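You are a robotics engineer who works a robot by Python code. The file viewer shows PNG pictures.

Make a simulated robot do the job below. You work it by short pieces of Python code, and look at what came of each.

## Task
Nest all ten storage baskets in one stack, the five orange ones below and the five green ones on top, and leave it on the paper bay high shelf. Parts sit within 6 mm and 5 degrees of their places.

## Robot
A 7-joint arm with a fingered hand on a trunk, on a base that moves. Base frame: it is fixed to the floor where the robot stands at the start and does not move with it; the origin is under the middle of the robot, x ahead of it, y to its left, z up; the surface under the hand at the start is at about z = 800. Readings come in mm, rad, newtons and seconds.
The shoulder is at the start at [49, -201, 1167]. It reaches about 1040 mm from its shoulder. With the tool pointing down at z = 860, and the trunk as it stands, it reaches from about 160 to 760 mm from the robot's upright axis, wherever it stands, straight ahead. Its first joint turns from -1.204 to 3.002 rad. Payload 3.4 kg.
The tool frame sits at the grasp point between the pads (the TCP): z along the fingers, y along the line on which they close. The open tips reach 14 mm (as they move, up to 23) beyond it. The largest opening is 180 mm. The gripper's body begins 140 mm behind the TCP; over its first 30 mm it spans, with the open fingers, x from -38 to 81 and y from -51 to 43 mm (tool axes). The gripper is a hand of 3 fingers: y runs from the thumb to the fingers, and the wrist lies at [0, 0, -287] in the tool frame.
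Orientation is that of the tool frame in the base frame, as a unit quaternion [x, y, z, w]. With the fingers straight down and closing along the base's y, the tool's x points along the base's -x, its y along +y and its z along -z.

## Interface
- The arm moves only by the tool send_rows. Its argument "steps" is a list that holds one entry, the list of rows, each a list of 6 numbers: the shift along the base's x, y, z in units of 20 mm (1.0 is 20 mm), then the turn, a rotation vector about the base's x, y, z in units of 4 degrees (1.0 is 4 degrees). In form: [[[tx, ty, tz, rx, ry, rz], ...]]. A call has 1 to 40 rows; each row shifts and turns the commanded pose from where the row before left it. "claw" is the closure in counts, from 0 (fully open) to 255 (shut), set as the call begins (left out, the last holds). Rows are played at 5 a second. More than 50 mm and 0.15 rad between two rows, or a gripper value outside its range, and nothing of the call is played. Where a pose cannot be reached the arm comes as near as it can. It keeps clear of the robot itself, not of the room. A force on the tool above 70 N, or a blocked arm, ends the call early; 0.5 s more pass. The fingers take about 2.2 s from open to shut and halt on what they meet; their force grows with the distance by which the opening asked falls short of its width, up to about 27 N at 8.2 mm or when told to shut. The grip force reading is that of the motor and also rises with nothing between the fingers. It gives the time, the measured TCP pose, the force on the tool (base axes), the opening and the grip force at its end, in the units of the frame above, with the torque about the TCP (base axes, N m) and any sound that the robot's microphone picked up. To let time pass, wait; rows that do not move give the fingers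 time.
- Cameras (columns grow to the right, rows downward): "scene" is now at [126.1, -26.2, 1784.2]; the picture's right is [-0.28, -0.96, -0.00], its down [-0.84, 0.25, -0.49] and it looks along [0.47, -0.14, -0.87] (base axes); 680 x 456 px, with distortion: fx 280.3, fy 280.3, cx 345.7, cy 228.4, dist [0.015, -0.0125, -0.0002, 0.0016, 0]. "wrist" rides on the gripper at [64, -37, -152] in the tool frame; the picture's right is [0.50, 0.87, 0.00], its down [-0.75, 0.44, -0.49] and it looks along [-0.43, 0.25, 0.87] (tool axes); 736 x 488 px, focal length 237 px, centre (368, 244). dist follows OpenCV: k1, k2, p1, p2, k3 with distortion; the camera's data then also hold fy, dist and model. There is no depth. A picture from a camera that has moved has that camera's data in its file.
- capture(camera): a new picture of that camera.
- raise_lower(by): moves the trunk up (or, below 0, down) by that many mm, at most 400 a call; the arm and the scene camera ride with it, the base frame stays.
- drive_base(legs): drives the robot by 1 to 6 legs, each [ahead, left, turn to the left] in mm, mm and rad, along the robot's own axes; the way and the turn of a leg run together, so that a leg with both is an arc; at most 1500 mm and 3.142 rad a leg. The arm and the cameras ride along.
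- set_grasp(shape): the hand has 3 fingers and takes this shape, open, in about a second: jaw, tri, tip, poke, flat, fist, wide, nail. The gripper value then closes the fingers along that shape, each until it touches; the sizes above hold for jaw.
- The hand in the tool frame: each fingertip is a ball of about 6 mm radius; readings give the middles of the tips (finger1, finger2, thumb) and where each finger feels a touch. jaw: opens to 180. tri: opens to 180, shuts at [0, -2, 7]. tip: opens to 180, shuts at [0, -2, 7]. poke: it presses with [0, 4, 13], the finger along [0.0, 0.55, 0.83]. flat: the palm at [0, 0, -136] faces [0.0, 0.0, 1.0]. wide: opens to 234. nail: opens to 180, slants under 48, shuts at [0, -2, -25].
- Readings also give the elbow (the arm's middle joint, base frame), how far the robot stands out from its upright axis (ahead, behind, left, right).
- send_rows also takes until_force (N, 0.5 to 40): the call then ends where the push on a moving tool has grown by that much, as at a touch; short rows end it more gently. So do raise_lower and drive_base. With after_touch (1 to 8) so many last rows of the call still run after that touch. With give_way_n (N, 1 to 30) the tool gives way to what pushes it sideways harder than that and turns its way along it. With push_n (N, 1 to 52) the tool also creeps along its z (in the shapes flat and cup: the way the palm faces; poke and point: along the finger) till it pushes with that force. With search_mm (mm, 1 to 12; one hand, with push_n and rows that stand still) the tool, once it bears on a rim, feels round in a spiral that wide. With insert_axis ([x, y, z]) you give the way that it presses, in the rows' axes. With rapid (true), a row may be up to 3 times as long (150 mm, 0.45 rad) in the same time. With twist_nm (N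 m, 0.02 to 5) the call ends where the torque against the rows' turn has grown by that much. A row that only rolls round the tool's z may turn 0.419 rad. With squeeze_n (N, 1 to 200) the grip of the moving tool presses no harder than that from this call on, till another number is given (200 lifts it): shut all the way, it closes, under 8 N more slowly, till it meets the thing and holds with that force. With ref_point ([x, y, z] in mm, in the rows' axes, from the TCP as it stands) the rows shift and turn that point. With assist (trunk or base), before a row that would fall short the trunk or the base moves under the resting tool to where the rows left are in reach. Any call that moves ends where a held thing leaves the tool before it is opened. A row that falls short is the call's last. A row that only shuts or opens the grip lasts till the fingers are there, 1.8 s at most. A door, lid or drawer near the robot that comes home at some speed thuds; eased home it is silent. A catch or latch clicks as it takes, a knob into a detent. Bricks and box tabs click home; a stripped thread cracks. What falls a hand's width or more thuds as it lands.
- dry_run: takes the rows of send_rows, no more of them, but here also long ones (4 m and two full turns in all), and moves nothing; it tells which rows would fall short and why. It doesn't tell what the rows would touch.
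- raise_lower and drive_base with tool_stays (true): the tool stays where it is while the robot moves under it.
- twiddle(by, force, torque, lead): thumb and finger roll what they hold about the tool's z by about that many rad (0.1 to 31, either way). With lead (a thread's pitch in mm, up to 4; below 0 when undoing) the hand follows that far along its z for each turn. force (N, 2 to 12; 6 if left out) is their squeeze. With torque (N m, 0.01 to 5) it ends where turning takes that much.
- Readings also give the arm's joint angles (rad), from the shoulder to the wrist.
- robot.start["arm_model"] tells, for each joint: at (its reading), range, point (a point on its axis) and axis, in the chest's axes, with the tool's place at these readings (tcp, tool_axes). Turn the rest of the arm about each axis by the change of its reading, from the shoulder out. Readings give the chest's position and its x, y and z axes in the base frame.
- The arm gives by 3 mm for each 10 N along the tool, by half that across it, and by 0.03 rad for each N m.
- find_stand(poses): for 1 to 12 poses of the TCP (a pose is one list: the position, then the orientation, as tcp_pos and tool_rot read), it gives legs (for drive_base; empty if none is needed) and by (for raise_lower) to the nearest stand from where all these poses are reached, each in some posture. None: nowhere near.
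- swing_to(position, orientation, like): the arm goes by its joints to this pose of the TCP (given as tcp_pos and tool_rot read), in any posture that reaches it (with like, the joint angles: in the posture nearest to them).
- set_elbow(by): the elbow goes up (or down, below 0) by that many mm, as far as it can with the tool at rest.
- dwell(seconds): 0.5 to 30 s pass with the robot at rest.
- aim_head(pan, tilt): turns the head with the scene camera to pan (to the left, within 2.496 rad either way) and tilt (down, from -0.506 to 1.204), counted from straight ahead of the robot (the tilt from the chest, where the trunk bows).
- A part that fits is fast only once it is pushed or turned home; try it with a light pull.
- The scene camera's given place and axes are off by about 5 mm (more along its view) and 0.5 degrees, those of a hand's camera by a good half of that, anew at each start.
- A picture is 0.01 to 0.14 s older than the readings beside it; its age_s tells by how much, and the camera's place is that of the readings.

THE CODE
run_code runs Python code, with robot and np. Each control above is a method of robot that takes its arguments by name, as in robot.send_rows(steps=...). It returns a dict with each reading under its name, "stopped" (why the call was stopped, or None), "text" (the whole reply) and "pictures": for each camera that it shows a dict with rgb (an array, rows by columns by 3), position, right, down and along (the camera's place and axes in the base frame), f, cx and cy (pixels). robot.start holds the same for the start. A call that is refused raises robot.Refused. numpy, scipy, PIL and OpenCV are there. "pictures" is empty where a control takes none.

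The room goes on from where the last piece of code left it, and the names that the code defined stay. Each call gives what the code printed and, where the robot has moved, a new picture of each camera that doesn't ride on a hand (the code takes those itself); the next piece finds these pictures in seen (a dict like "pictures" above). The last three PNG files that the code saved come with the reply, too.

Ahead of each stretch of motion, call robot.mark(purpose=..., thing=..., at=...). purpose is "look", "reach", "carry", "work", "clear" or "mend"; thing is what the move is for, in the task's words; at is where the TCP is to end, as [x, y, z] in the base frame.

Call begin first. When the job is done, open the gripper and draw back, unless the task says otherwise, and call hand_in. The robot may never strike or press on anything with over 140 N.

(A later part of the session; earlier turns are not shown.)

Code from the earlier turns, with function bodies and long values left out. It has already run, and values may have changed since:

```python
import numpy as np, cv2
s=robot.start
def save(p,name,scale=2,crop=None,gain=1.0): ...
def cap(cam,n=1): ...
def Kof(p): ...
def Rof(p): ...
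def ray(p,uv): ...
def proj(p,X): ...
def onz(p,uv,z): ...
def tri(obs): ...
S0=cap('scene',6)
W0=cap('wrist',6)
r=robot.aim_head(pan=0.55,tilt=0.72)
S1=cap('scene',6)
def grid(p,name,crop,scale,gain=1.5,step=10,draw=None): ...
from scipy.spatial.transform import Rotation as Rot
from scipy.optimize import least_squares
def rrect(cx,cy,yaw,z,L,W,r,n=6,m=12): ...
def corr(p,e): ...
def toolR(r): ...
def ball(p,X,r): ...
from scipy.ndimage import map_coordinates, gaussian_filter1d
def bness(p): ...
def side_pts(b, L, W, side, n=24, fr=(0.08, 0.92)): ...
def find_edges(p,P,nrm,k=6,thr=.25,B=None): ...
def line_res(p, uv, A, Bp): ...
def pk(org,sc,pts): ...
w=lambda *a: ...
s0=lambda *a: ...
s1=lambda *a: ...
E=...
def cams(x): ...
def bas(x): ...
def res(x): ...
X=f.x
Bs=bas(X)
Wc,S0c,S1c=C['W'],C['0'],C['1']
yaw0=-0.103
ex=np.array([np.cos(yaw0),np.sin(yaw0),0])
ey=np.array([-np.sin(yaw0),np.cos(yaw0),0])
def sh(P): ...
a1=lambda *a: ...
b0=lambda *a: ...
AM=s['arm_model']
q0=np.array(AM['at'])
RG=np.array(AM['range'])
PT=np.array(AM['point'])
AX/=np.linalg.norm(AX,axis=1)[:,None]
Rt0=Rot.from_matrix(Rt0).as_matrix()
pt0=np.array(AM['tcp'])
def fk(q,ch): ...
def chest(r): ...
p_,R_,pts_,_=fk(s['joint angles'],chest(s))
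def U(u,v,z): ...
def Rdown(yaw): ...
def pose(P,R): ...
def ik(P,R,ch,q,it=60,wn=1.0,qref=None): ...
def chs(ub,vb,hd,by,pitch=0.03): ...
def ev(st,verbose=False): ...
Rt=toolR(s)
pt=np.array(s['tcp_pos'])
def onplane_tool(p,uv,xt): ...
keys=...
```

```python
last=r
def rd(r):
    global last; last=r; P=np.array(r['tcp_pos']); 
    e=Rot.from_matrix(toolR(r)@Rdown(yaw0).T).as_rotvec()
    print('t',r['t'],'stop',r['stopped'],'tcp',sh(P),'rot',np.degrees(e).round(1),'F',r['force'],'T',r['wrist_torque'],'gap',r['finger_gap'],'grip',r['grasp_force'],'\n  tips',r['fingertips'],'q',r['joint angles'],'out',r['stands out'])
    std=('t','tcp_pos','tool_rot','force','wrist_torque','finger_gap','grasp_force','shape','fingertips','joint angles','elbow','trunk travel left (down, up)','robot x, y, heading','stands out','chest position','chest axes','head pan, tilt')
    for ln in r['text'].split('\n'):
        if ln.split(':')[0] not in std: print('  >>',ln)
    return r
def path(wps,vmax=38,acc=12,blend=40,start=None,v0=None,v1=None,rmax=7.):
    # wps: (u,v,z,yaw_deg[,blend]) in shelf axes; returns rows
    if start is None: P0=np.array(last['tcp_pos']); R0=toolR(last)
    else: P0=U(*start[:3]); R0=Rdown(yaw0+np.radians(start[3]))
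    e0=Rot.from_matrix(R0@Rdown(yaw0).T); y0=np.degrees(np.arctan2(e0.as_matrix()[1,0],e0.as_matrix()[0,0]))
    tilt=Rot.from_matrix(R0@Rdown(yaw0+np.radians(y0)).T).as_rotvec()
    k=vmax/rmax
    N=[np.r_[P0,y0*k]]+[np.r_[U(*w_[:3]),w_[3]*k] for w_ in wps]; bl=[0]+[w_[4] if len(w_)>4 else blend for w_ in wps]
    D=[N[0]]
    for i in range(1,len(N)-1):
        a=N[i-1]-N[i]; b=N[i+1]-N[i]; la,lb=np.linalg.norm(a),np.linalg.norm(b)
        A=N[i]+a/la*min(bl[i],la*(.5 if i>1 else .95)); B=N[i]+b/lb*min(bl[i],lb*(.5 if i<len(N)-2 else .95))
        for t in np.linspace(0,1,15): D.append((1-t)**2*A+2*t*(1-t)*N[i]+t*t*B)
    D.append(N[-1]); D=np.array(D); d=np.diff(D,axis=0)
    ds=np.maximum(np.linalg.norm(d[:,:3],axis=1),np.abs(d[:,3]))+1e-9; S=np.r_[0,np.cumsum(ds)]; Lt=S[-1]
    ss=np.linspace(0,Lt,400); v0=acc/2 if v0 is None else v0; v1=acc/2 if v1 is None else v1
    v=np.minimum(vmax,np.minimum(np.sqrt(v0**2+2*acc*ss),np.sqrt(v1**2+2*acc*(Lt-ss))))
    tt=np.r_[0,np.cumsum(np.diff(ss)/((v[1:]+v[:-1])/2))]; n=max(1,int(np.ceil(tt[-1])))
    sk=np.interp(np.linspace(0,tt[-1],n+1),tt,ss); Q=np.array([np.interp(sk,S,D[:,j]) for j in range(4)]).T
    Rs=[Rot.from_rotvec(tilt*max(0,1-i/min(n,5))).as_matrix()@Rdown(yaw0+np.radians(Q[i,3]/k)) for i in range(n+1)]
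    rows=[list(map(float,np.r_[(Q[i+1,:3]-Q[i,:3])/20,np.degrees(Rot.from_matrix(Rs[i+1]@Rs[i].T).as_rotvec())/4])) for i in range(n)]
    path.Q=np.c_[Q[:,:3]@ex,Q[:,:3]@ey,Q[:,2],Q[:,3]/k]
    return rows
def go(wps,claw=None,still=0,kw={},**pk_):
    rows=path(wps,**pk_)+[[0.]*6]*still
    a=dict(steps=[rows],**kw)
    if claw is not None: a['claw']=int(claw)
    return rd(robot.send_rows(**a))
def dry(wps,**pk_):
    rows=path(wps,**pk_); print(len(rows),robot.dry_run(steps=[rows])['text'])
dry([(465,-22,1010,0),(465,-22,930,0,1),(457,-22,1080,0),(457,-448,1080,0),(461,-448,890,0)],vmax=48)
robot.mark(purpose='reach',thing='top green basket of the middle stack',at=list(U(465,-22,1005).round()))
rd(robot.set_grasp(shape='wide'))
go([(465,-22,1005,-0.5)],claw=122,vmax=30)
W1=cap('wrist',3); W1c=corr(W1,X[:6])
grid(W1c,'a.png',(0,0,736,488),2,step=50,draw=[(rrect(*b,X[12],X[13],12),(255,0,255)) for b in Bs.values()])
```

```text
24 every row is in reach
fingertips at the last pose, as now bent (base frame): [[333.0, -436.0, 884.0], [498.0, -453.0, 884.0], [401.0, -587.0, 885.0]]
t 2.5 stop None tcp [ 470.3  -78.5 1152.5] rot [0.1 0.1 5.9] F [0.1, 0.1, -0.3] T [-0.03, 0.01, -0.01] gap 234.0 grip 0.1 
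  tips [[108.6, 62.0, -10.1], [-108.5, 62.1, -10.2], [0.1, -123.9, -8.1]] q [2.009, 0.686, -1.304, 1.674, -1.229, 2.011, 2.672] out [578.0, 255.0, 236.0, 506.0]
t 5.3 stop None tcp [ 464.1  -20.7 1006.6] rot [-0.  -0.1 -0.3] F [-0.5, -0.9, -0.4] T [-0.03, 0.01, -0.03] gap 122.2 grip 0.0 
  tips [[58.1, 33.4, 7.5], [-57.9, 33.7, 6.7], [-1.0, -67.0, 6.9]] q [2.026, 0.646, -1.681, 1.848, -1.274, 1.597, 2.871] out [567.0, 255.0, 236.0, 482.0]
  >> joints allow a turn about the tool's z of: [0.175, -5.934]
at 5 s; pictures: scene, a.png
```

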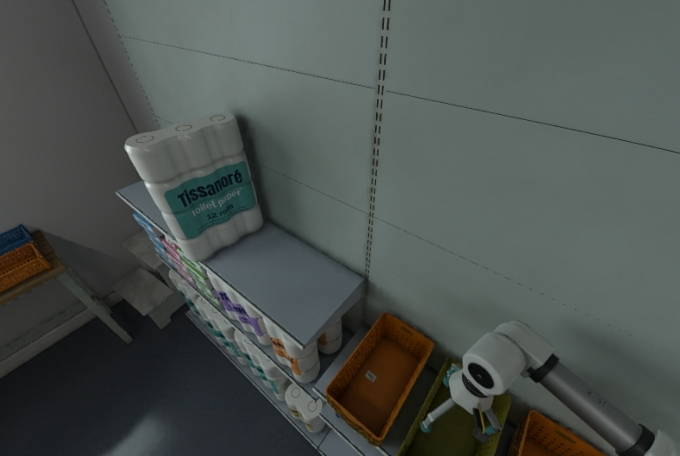

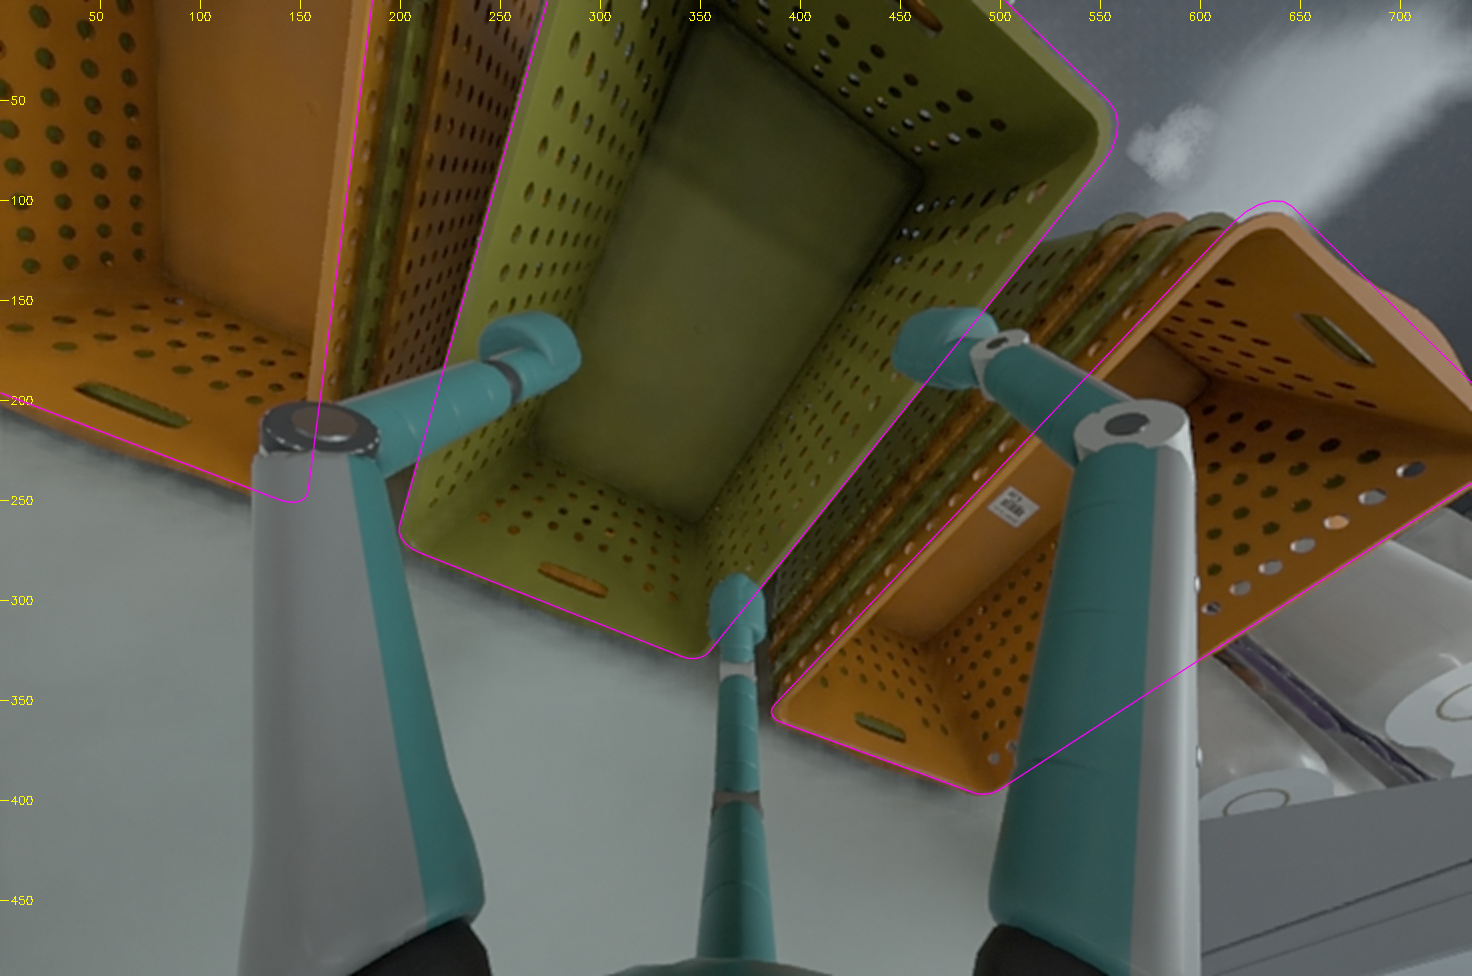

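```python
def refine(p,uvs,k=2.5,n=14,col=True):
    # snap a picked line to the strongest colour edge near it
    A,B=np.array(uvs[0]),np.array(uvs[-1]); t=(B-A)/np.linalg.norm(B-A); m=np.array([t[1],-t[0]]); ss=np.arange(-k,k+.01,.1); out=[]
    I=p['rgb'].astype(float)
    for f in np.linspace(0,1,n):
        q=A+(B-A)*f; prof=0
        for dt in (-2,-1,0,1,2):
            xy=q+t*dt+np.outer(ss,m)
            prof=prof+np.array([map_coordinates(I[...,c],[xy[:,1],xy[:,0]],order=1,mode='nearest') for c in range(3)])
        g=np.linalg.norm(np.gradient(gaussian_filter1d(prof,5,axis=1),axis=1),axis=0); i=np.argmax(g)
        if 3<i<len(ss)-4: out.append(q+ss[i]*m)
    return np.array(out) if len(out)>=3 else np.array(uvs)
w2=lambda *a: pk((0,0),2,a)
E1=[('W1','M','right',w2((546,5),(470,280))),('W1','M','far',w2((420,550),(685,655))),('W1','M','left',w2((1030,243),(1105,150))),('W1','M','left',w2((775,565),(920,385))),('W1','M','near',w2((1030,27),(1098,96))),
('W1','L','far',w2((785,720),(970,790))),('W1','L','left',w2((1205,655),(1468,482))),('W1','L','near',w2((1300,222),(1345,262))),
('W1','R','far',w2((5,395),(245,490)))]
PICS={'W':W0,'0':S0,'1':S1,'W1':W1}
E2=[(c,b,sd,refine(PICS[c],uv,k=2.0)) for c,b,sd,uv in E+E1]+[('W1','L','right',w2((1225,228),(785,700))),('W1','R','left',w2((371,5),(322,380)))]
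def cams(x): return {'W':corr(W0,x[0:6]),'W1':corr(W1,x[0:6]),'0':corr(S0,x[6:12]),'1':corr(S1,x[6:12])}
Eold=E; E=E2
f=least_squares(res,X,loss='soft_l1'); X=f.x
print(X, np.sqrt(np.mean(f.fun**2))); print(np.sqrt(np.diag(np.linalg.inv(f.jac.T@f.jac))))
C=cams(X);Bs=bas(X)
for k in Bs: print(k,sh(np.array([Bs[k][0],Bs[k][1],Bs[k][3]])),np.degrees(Bs[k][2]-yaw0))
for c,b,sd,uv in E:
    P,_=side_pts(Bs[b],X[12],X[13],sd,2); e=line_res(C[c],uv,P[0],P[1]); print(c,b,sd,len(e),round(np.median(e),2),end=' | ')
grid(C['W1'],'a.png',(150,0,736,420),2.5,step=50,draw=[(rrect(*b,X[12],X[13],14),(255,0,255)) for b in Bs.values()])
```

```text
[  -4.632   -0.404   -0.232   -0.132   -0.385    0.33     8.75     1.075    1.976   -0.25     0.082    0.142  308.775  180.744  483.168  123.027   -0.105
  980.63   459.376  -99.067   -0.117  959.496  434.245 -323.102   -0.11   960.767] 0.6094062386124385
[1.673 1.474 1.653 0.129 0.107 0.172 4.169 2.808 2.054 0.183 0.252 0.159 0.841 0.443 1.273 1.627 0.005 1.986 1.494 1.752 0.004 1.895 1.825 1.935 0.004 1.971]
L [468.  172.1 980.6] -0.13448263319166065
M [467.1 -51.3 959.5] -0.8106965846091388
R [ 465.2 -276.7  960.8] -0.39281077020089994
W M right 14 -0.04 | W M far 14 -0.03 | W M left 14 -0.24 | W M near 14 -0.58 | W L far 14 0.05 | W L left 14 -0.06 | W L near 14 0.01 | W L right 14 0.04 | W R right 14 0.2 | W R far 14 -0.15 | W R left 14 -0.41 | 0 L far 14 -0.58 | 0 L left 14 0.64 | 0 L right 14 -0.1 | 0 L near 14 0.42 | 0 M far 14 0.53 | 0 M left 14 -0.52 | 0 M right 14 0.15 | 0 M near 14 -0.09 | 0 R far 14 0.52 | 0 R right 14 0.15 | 0 R left 14 -0.16 | 0 R near 14 0.24 | 1 L far 14 -0.2 | 1 L left 14 0.47 | 1 L right 14 0.18 | 1 L near 14 -0.26 | 1 M far 14 0.89 | 1 M left 14 -0.17 | W1 M right 14 -0.03 | W1 M far 14 -0.2 | W1 M left 14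 2.06 | W1 M left 14 -0.73 | W1 M near 14 0.35 | W1 L far 14 0.19 | W1 L left 14 0.35 | W1 L near 14 0.09 | W1 R far 14 -0.06 | W1 L right 2 -1.24 | W1 R left 2 -0.0 |
at 5 s; pictures: a.png
```

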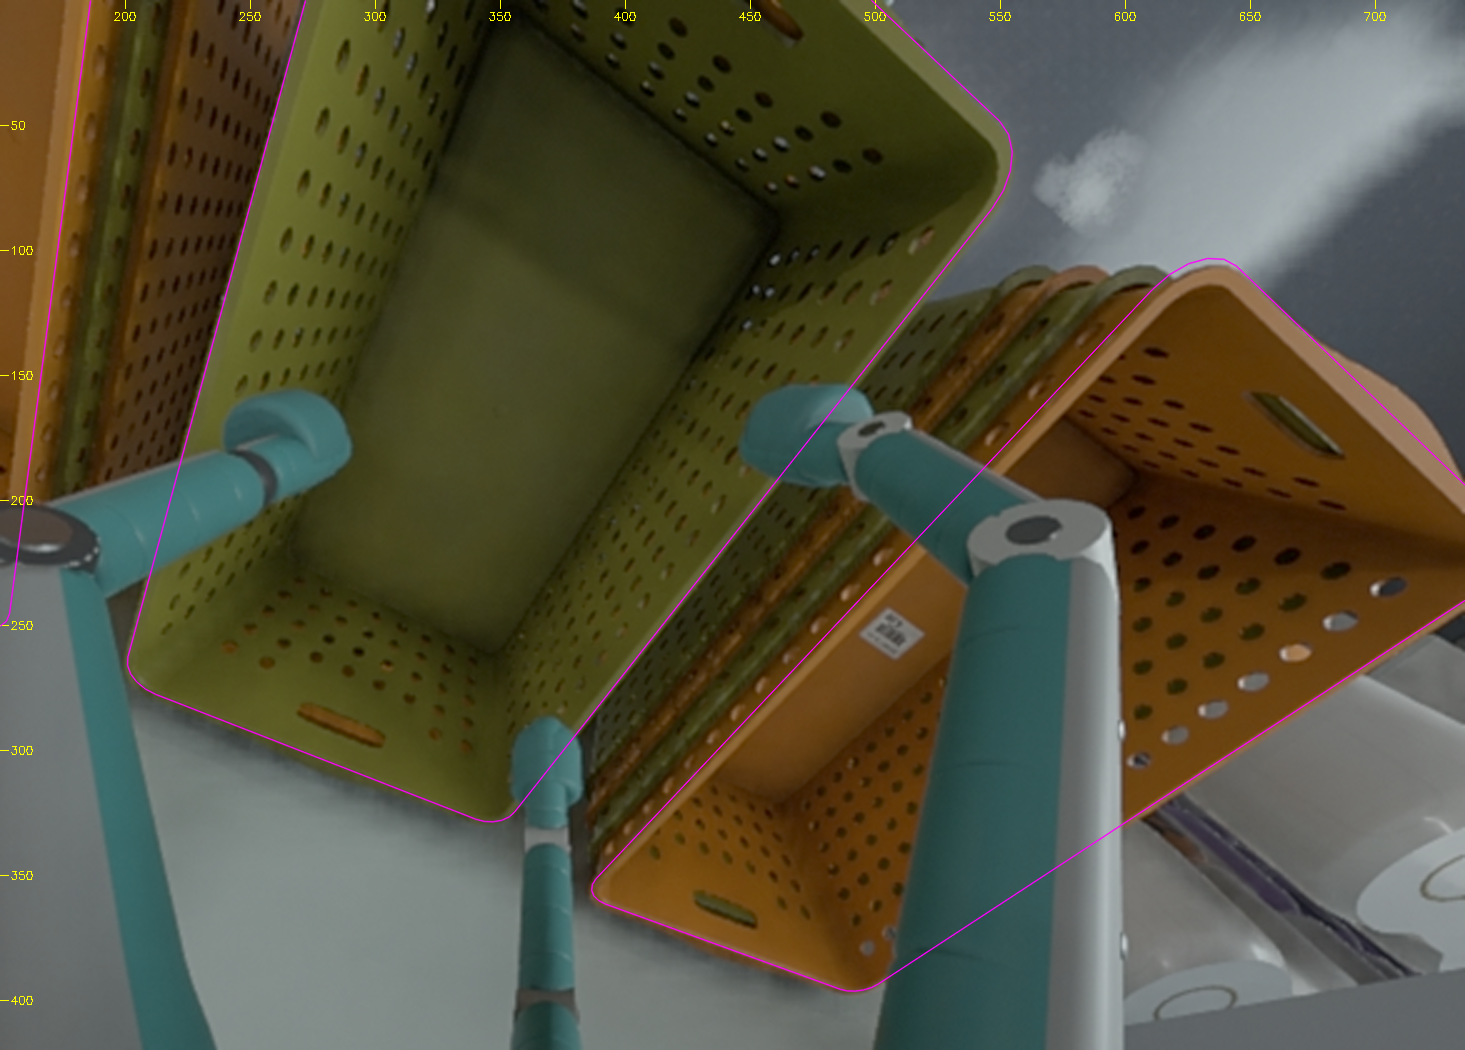

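```python
robot.mark(purpose='reach',thing='top green basket of the middle stack',at=list(U(466,-26,928).round()))
go([(466,-26,928,-0.6)],vmax=22,acc=8)
def grip(claw,n=3,**kw): return rd(robot.send_rows(steps=[[[0.]*6]*n],claw=int(claw),**kw))
grip(80)
W2=cap('wrist',2); W2c=corr(W2,X[:6])
grid(W2c,'a.png',(0,0,736,488),2,step=50,draw=[(rrect(*b,X[12],X[13],14),(255,0,255)) for b in Bs.values()])
```

```text
t 7.1 stop None tcp [465.  -25.8 927.6] rot [-0.  -0.1 -0.8] F [0.5, 0.4, 0.4] T [0.01, -0.03, -0.01] gap 122.2 grip 0.0 
  tips [[58.1, 33.4, 7.5], [-57.9, 33.7, 6.7], [-1.0, -67.0, 6.9]] q [1.92, 0.665, -1.759, 1.899, -1.396, 1.48, 2.896] out [569.0, 255.0, 236.0, 491.0]
  >> joints allow a turn about the tool's z of: [0.175, -5.76]
t 8.2 stop None tcp [465.  -25.9 927.6] rot [-0.  -0.1 -0.8] F [-0.2, -1.0, 0.0] T [-0.01, -0.03, 0.02] gap 160.6 grip 0.1 
  tips [[75.1, 43.3, 6.9], [-74.6, 43.5, 6.7], [0.1, -87.2, 7.0]] q [1.92, 0.667, -1.759, 1.899, -1.396, 1.48, 2.896] out [569.0, 255.0, 236.0, 491.0]
  >> mean force: [0.32, 0.11, 0.02]
  >> joints allow a turn about the tool's z of: [0.175, -5.76]
at 8 s; pictures: scene, a.png
```

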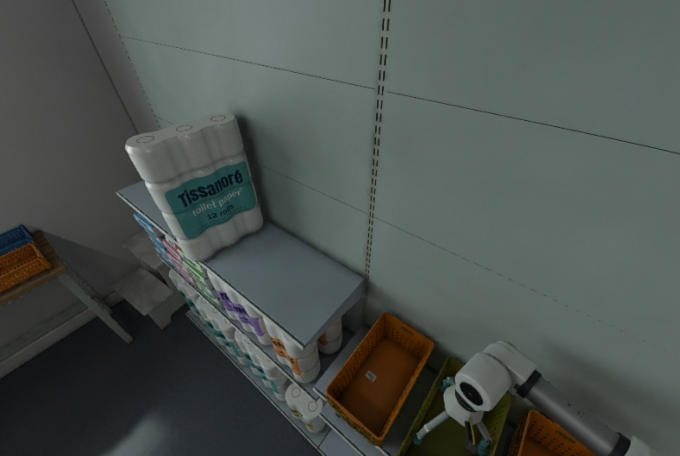

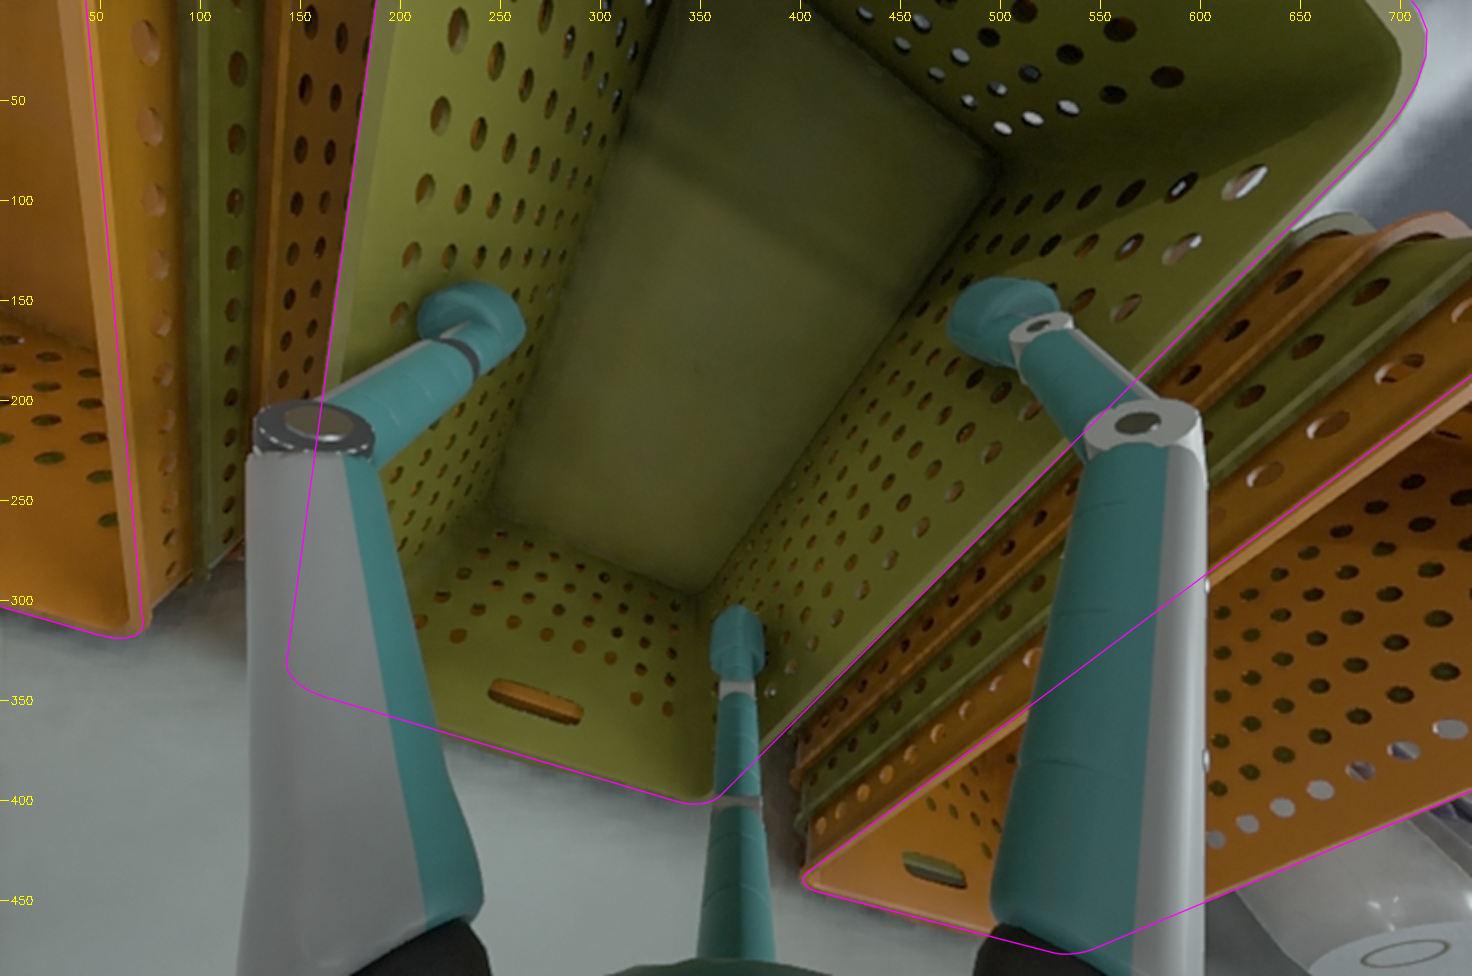

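```python
grip(66)
W3=cap('wrist',2); W3c=corr(W3,X[:6])
grid(W3c,'a.png',(0,0,736,488),2,step=50,draw=[(rrect(*b,X[12],X[13],14),(255,0,255)) for b in Bs.values()])
```

```text
t 9.2 stop None tcp [465.  -25.9 927.6] rot [-0.  -0.1 -0.8] F [0.2, -0.4, -0.4] T [0.01, -0.01, 0.01] gap 173.6 grip 0.1 
  tips [[80.4, 45.7, 6.8], [-81.1, 46.0, 7.4], [-0.1, -93.1, 6.6]] q [1.92, 0.665, -1.759, 1.899, -1.396, 1.48, 2.896] out [569.0, 255.0, 236.0, 491.0]
  >> mean force: [-0.16, 0.2, -0.12]
  >> joints allow a turn about the tool's z of: [0.175, -5.76]
at 9 s; pictures: scene, a.png
```

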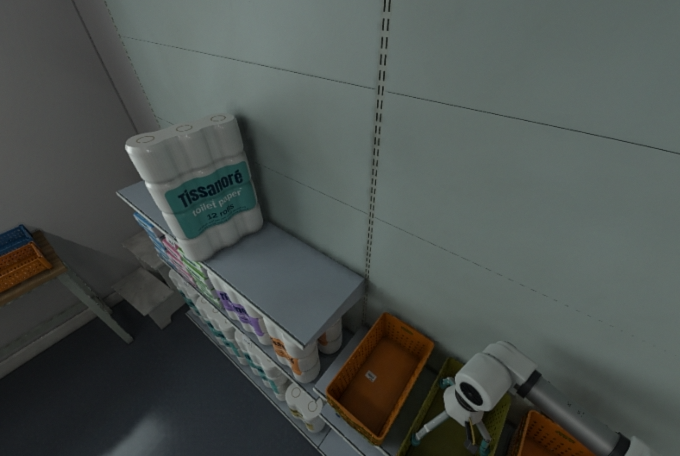

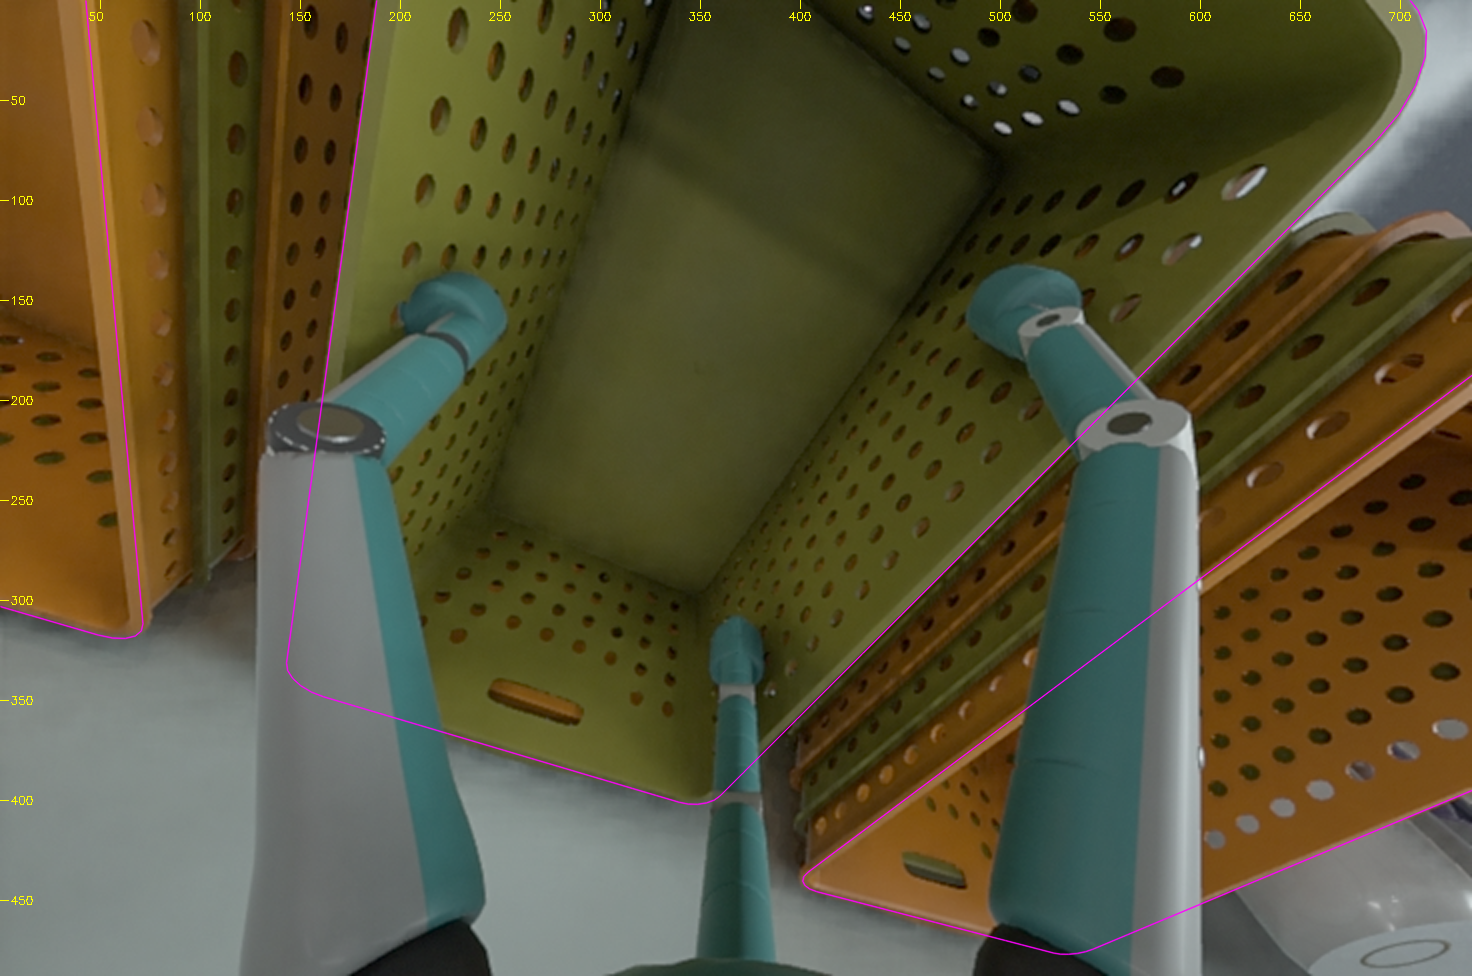

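```python
grip(46)
W3=cap('wrist',2); W3c=corr(W3,X[:6])
grid(W3c,'a.png',(0,0,736,488),2,step=50,draw=[(rrect(*b,X[12],X[13],14),(255,0,255)) for b in Bs.values()])
```

```text
t 11.1 stop None tcp [465.1 -25.9 927.6] rot [ 0.1 -0.1 -0.8] F [-0.3, 0.6, 0.2] T [0.0, 0.0, 0.01] gap 187.7 grip 0.0 
  tips [[84.9, 48.5, 6.0], [-86.0, 48.8, 6.2], [-0.3, -100.6, 4.3]] q [1.92, 0.667, -1.759, 1.899, -1.396, 1.48, 2.896] out [569.0, 255.0, 236.0, 491.0]
  >> mean force: [0.15, 0.65, -0.02]
  >> touch: [[88.1, 55.5, 10.8], [-88.2, 54.3, 11.4], [-0.4, -106.0, 9.8]]
  >> joints allow a turn about the tool's z of: [0.175, -5.76]
at 11 s; pictures: scene, a.png
```

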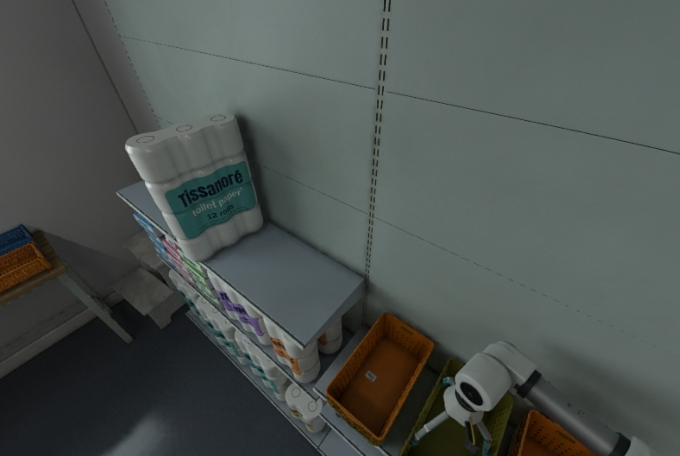

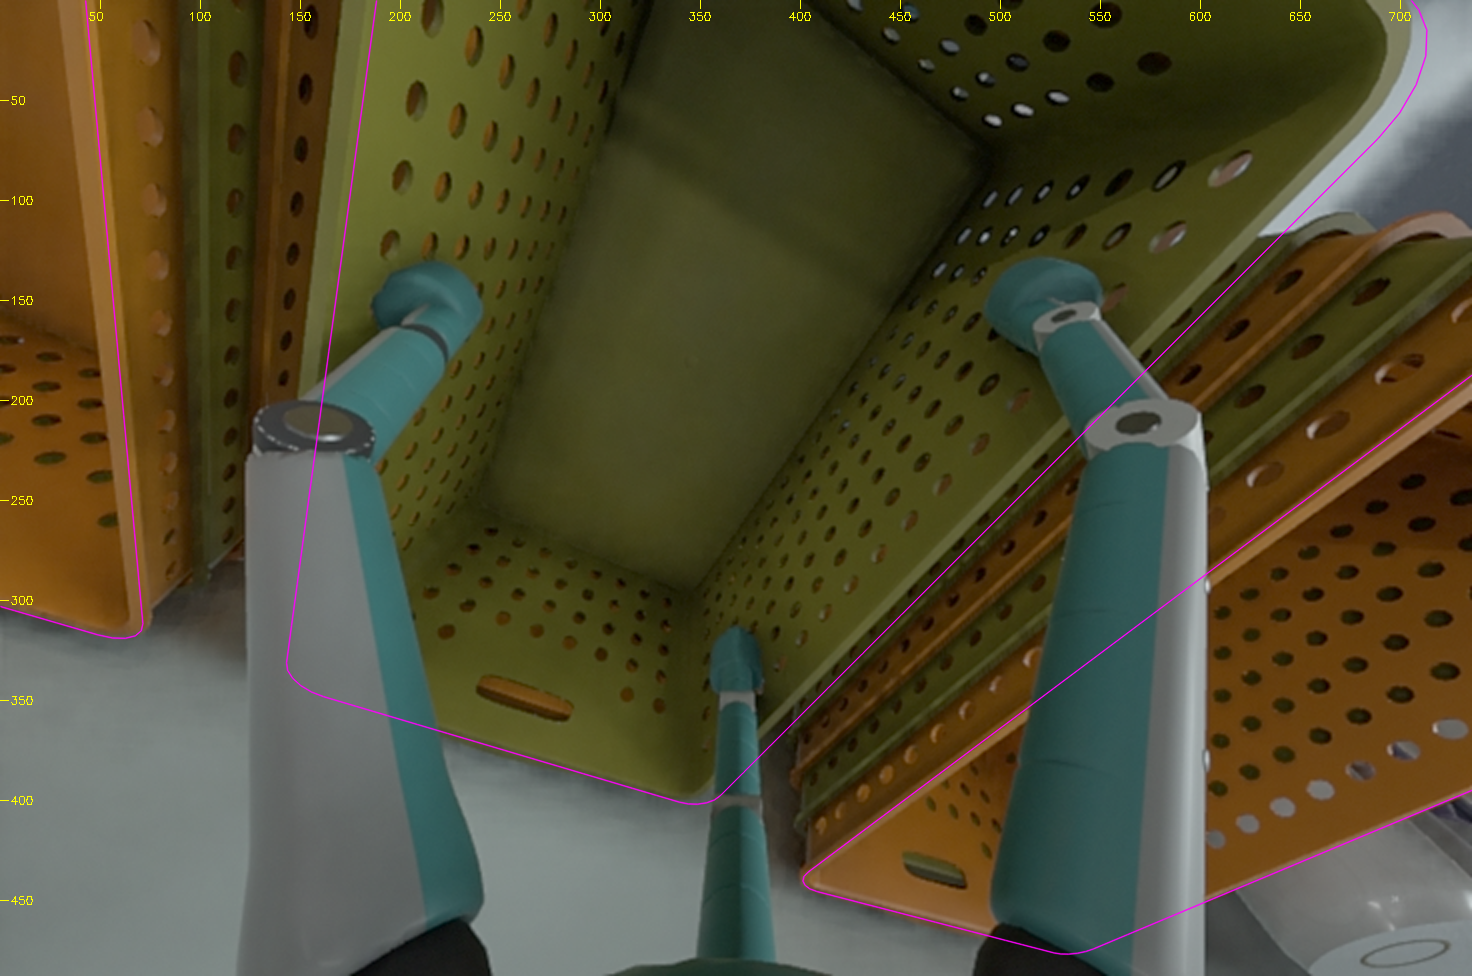

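```python
robot.mark(purpose='carry',thing='top green basket of the middle stack, to the free place on the low shelf',at=list(U(461,-450,888).round()))
go([(464,-24,963,-0.7)],claw=42,vmax=12,acc=6,still=3)
W4=cap('wrist',2); W4c=corr(W4,X[:6])
grid(W4c,'a.png',(0,0,736,488),2,step=50,draw=[(rrect(*b,X[12],X[13],14),(255,0,255)) for b in Bs.values()])
S=cap('scene',3); grid(S,'b.png',(340,300,620,456),5)
```

```text
t 12.7 stop None tcp [464.2 -22.8 962.5] rot [ 0.   0.2 -1. ] F [-0.2, -1.3, -0.4] T [0.0, 0.0, 0.02] gap 194.7 grip 0.0 
  tips [[89.0, 51.7, 2.8], [-89.5, 52.2, 3.8], [0.0, -103.9, 2.6]] q [1.963, 0.654, -1.721, 1.876, -1.335, 1.536, 2.889] out [570.0, 255.0, 236.0, 486.0]
  >> mean force: [-0.14, -0.3, 0.0]
  >> joints allow a turn about the tool's z of: [0.175, -5.934]
at 13 s; pictures: scene, a.png, b.png
```

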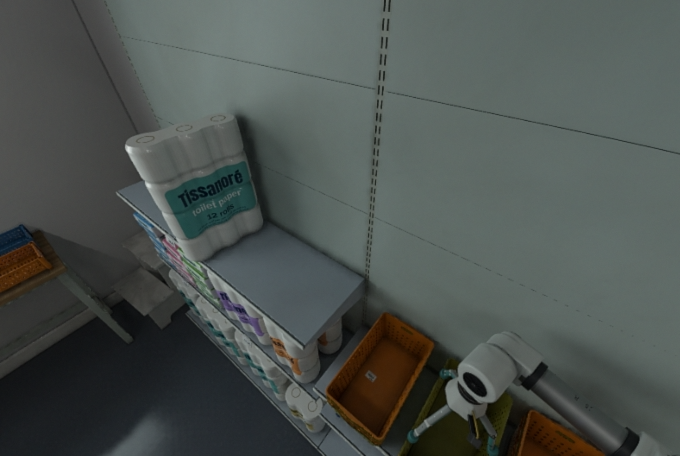

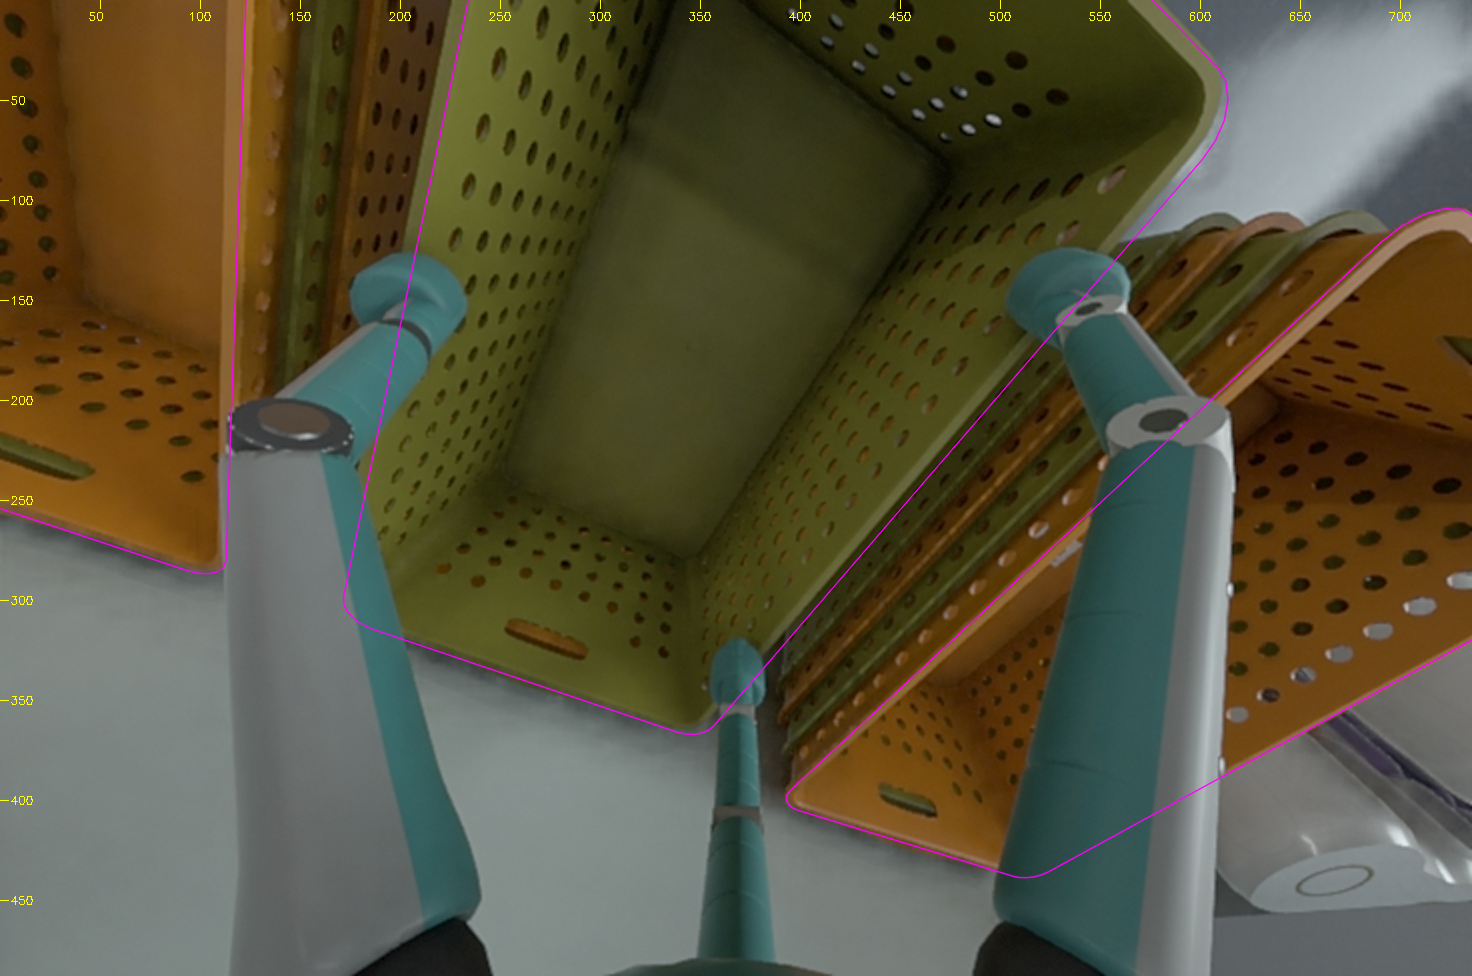

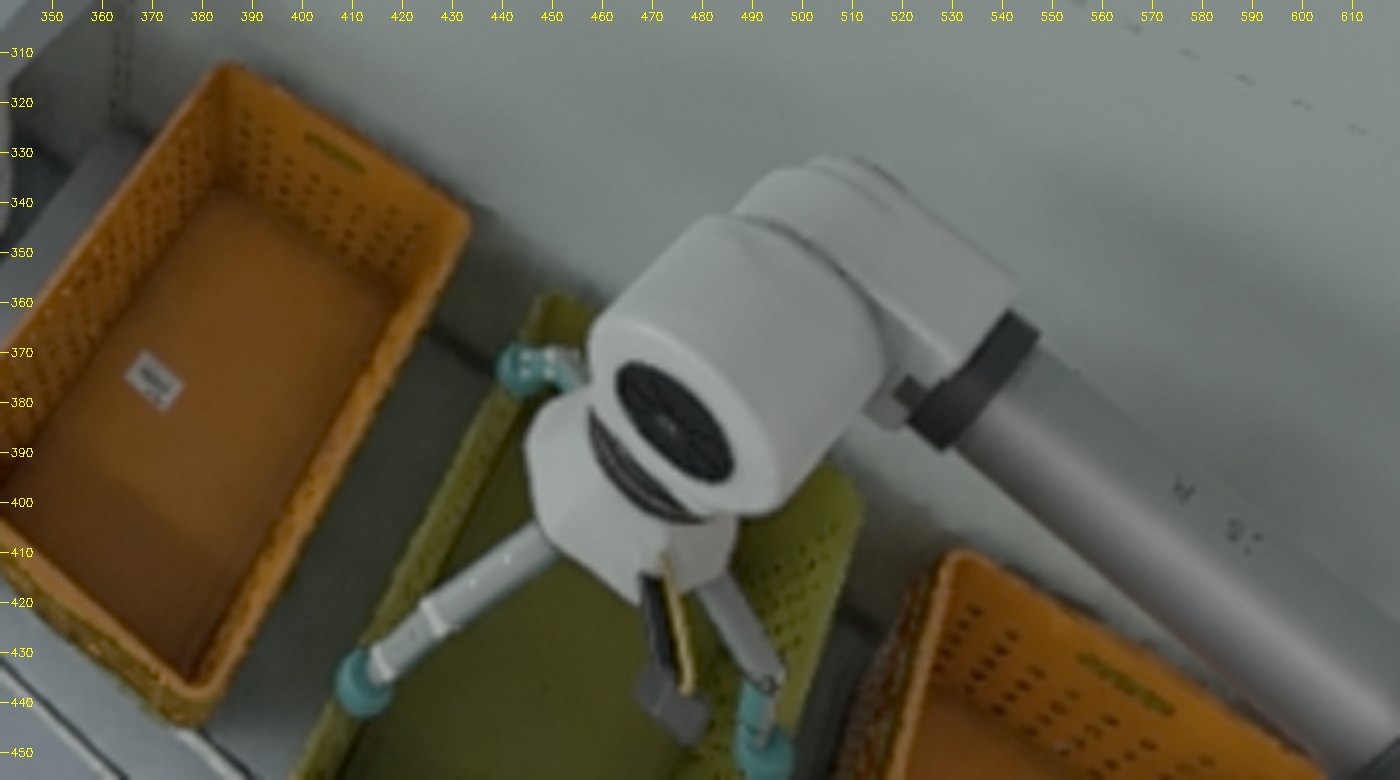

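```python
robot.mark(purpose='mend',thing='top green basket of the middle stack',at=list(U(466,-25,922).round()))
rows=[[0.]*6]*2+path([(466,-25,922,-0.7)],vmax=14,acc=6)
rd(robot.send_rows(steps=[rows],claw=70))
grip(10,4)
W5=cap('wrist',2); W5c=corr(W5,X[:6])
grid(W5c,'a.png',(0,0,736,488),2,step=50,draw=[(rrect(*b,X[12],X[13],14),(255,0,255)) for b in Bs.values()])
```

```text
t 15.1 stop None tcp [466.  -26.1 922.7] rot [-0.2  0.  -0.4] F [-0.2, -0.2, -0.5] T [0.01, 0.0, -0.02] gap 169.9 grip 0.0 
  tips [[77.4, 46.2, 7.1], [-79.0, 46.3, 7.2], [-0.3, -90.3, 6.9]] q [1.906, 0.661, -1.752, 1.894, -1.41, 1.484, 2.89] out [571.0, 255.0, 236.0, 489.0]
  >> joints allow a turn about the tool's z of: [0.175, -5.76]
t 17.3 stop None tcp [466.1 -26.3 922.6] rot [ 0.1 -0.1 -0.5] F [0.2, -0.5, -0.5] T [0.09, -0.14, -0.06] gap 187.5 grip 0.0 
  tips [[106.2, 52.9, -7.6], [-105.1, 52.9, -8.5], [-0.3, -96.5, 2.1]] q [1.904, 0.665, -1.752, 1.895, -1.41, 1.48, 2.89] out [583.0, 255.0, 237.0, 490.0]
  >> mean force: [0.18, -0.3, 0.12]
  >> touch: [[109.3, 58.2, -3.9], [-108.8, 58.5, -3.5], [0.0, -103.0, 4.1]]
  >> joints allow a turn about the tool's z of: [0.175, -5.76]
at 18 s; pictures: scene, a.png
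```

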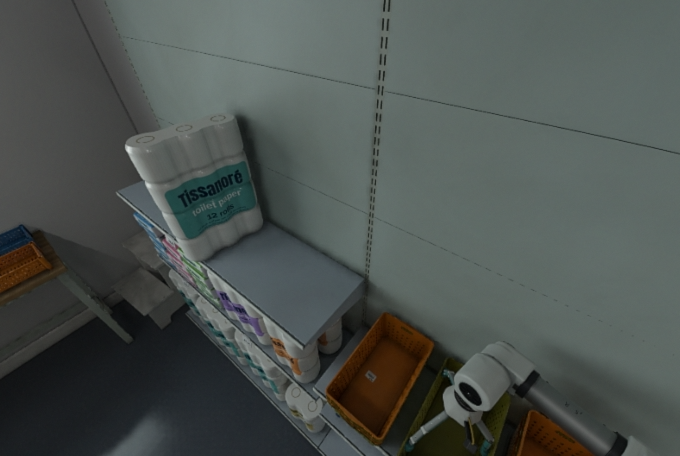

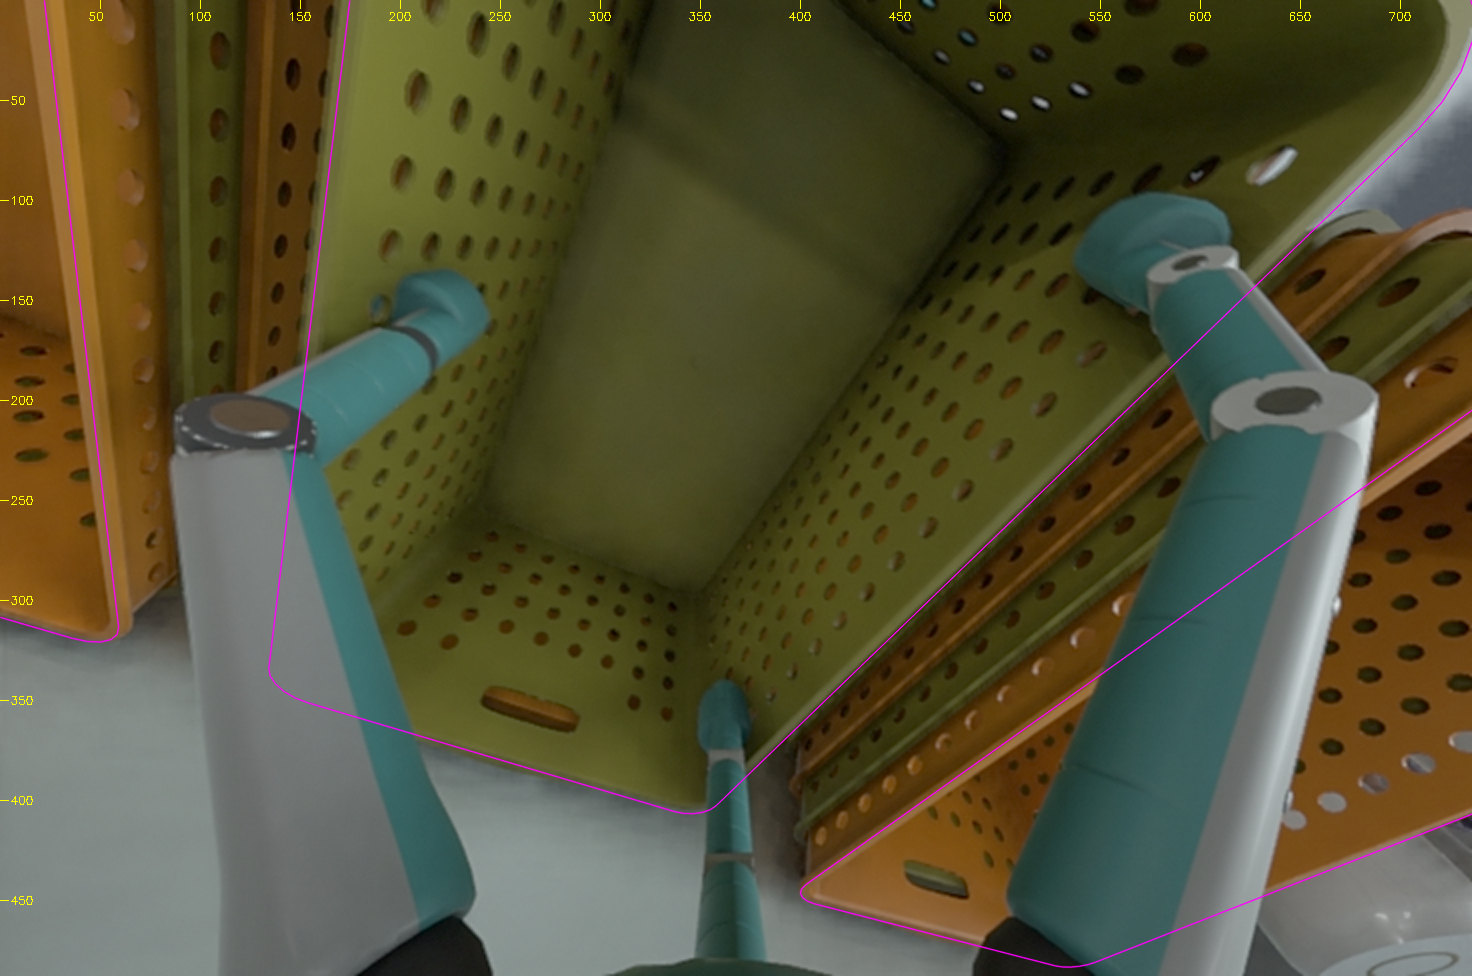

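```python
robot.mark(purpose='carry',thing='top green basket of the middle stack, to the free place on the low shelf',at=list(U(461,-450,888).round()))
go([(465,-26,948,-0.5)],vmax=9,acc=5,still=4)
W4=cap('wrist',2); W4c=corr(W4,X[:6])
grid(W4c,'a.png',(0,0,736,488),2,step=50,draw=[(rrect(*b,X[12],X[13],14),(255,0,255)) for b in Bs.values()])
```

```text
t 19.7 stop None tcp [465.6 -25.8 948.5] rot [-0.1 -0.1 -0.5] F [0.2, 0.3, -2.2] T [0.03, -0.02, 0.01] gap 189.1 grip 0.1 
  tips [[106.3, 57.5, -8.4], [-105.2, 58.8, -8.3], [-0.3, -92.7, 3.0]] q [1.937, 0.663, -1.726, 1.89, -1.37, 1.52, 2.887] out [581.0, 255.0, 236.0, 489.0]
  >> mean force: [0.1, -0.21, -1.16]
  >> touch: [[108.6, 62.4, -4.4], [-109.3, 63.4, -3.7], [0.1, -97.7, 2.2]]
  >> joints allow a turn about the tool's z of: [0.175, -5.76]
at 20 s; pictures: scene, a.png
```

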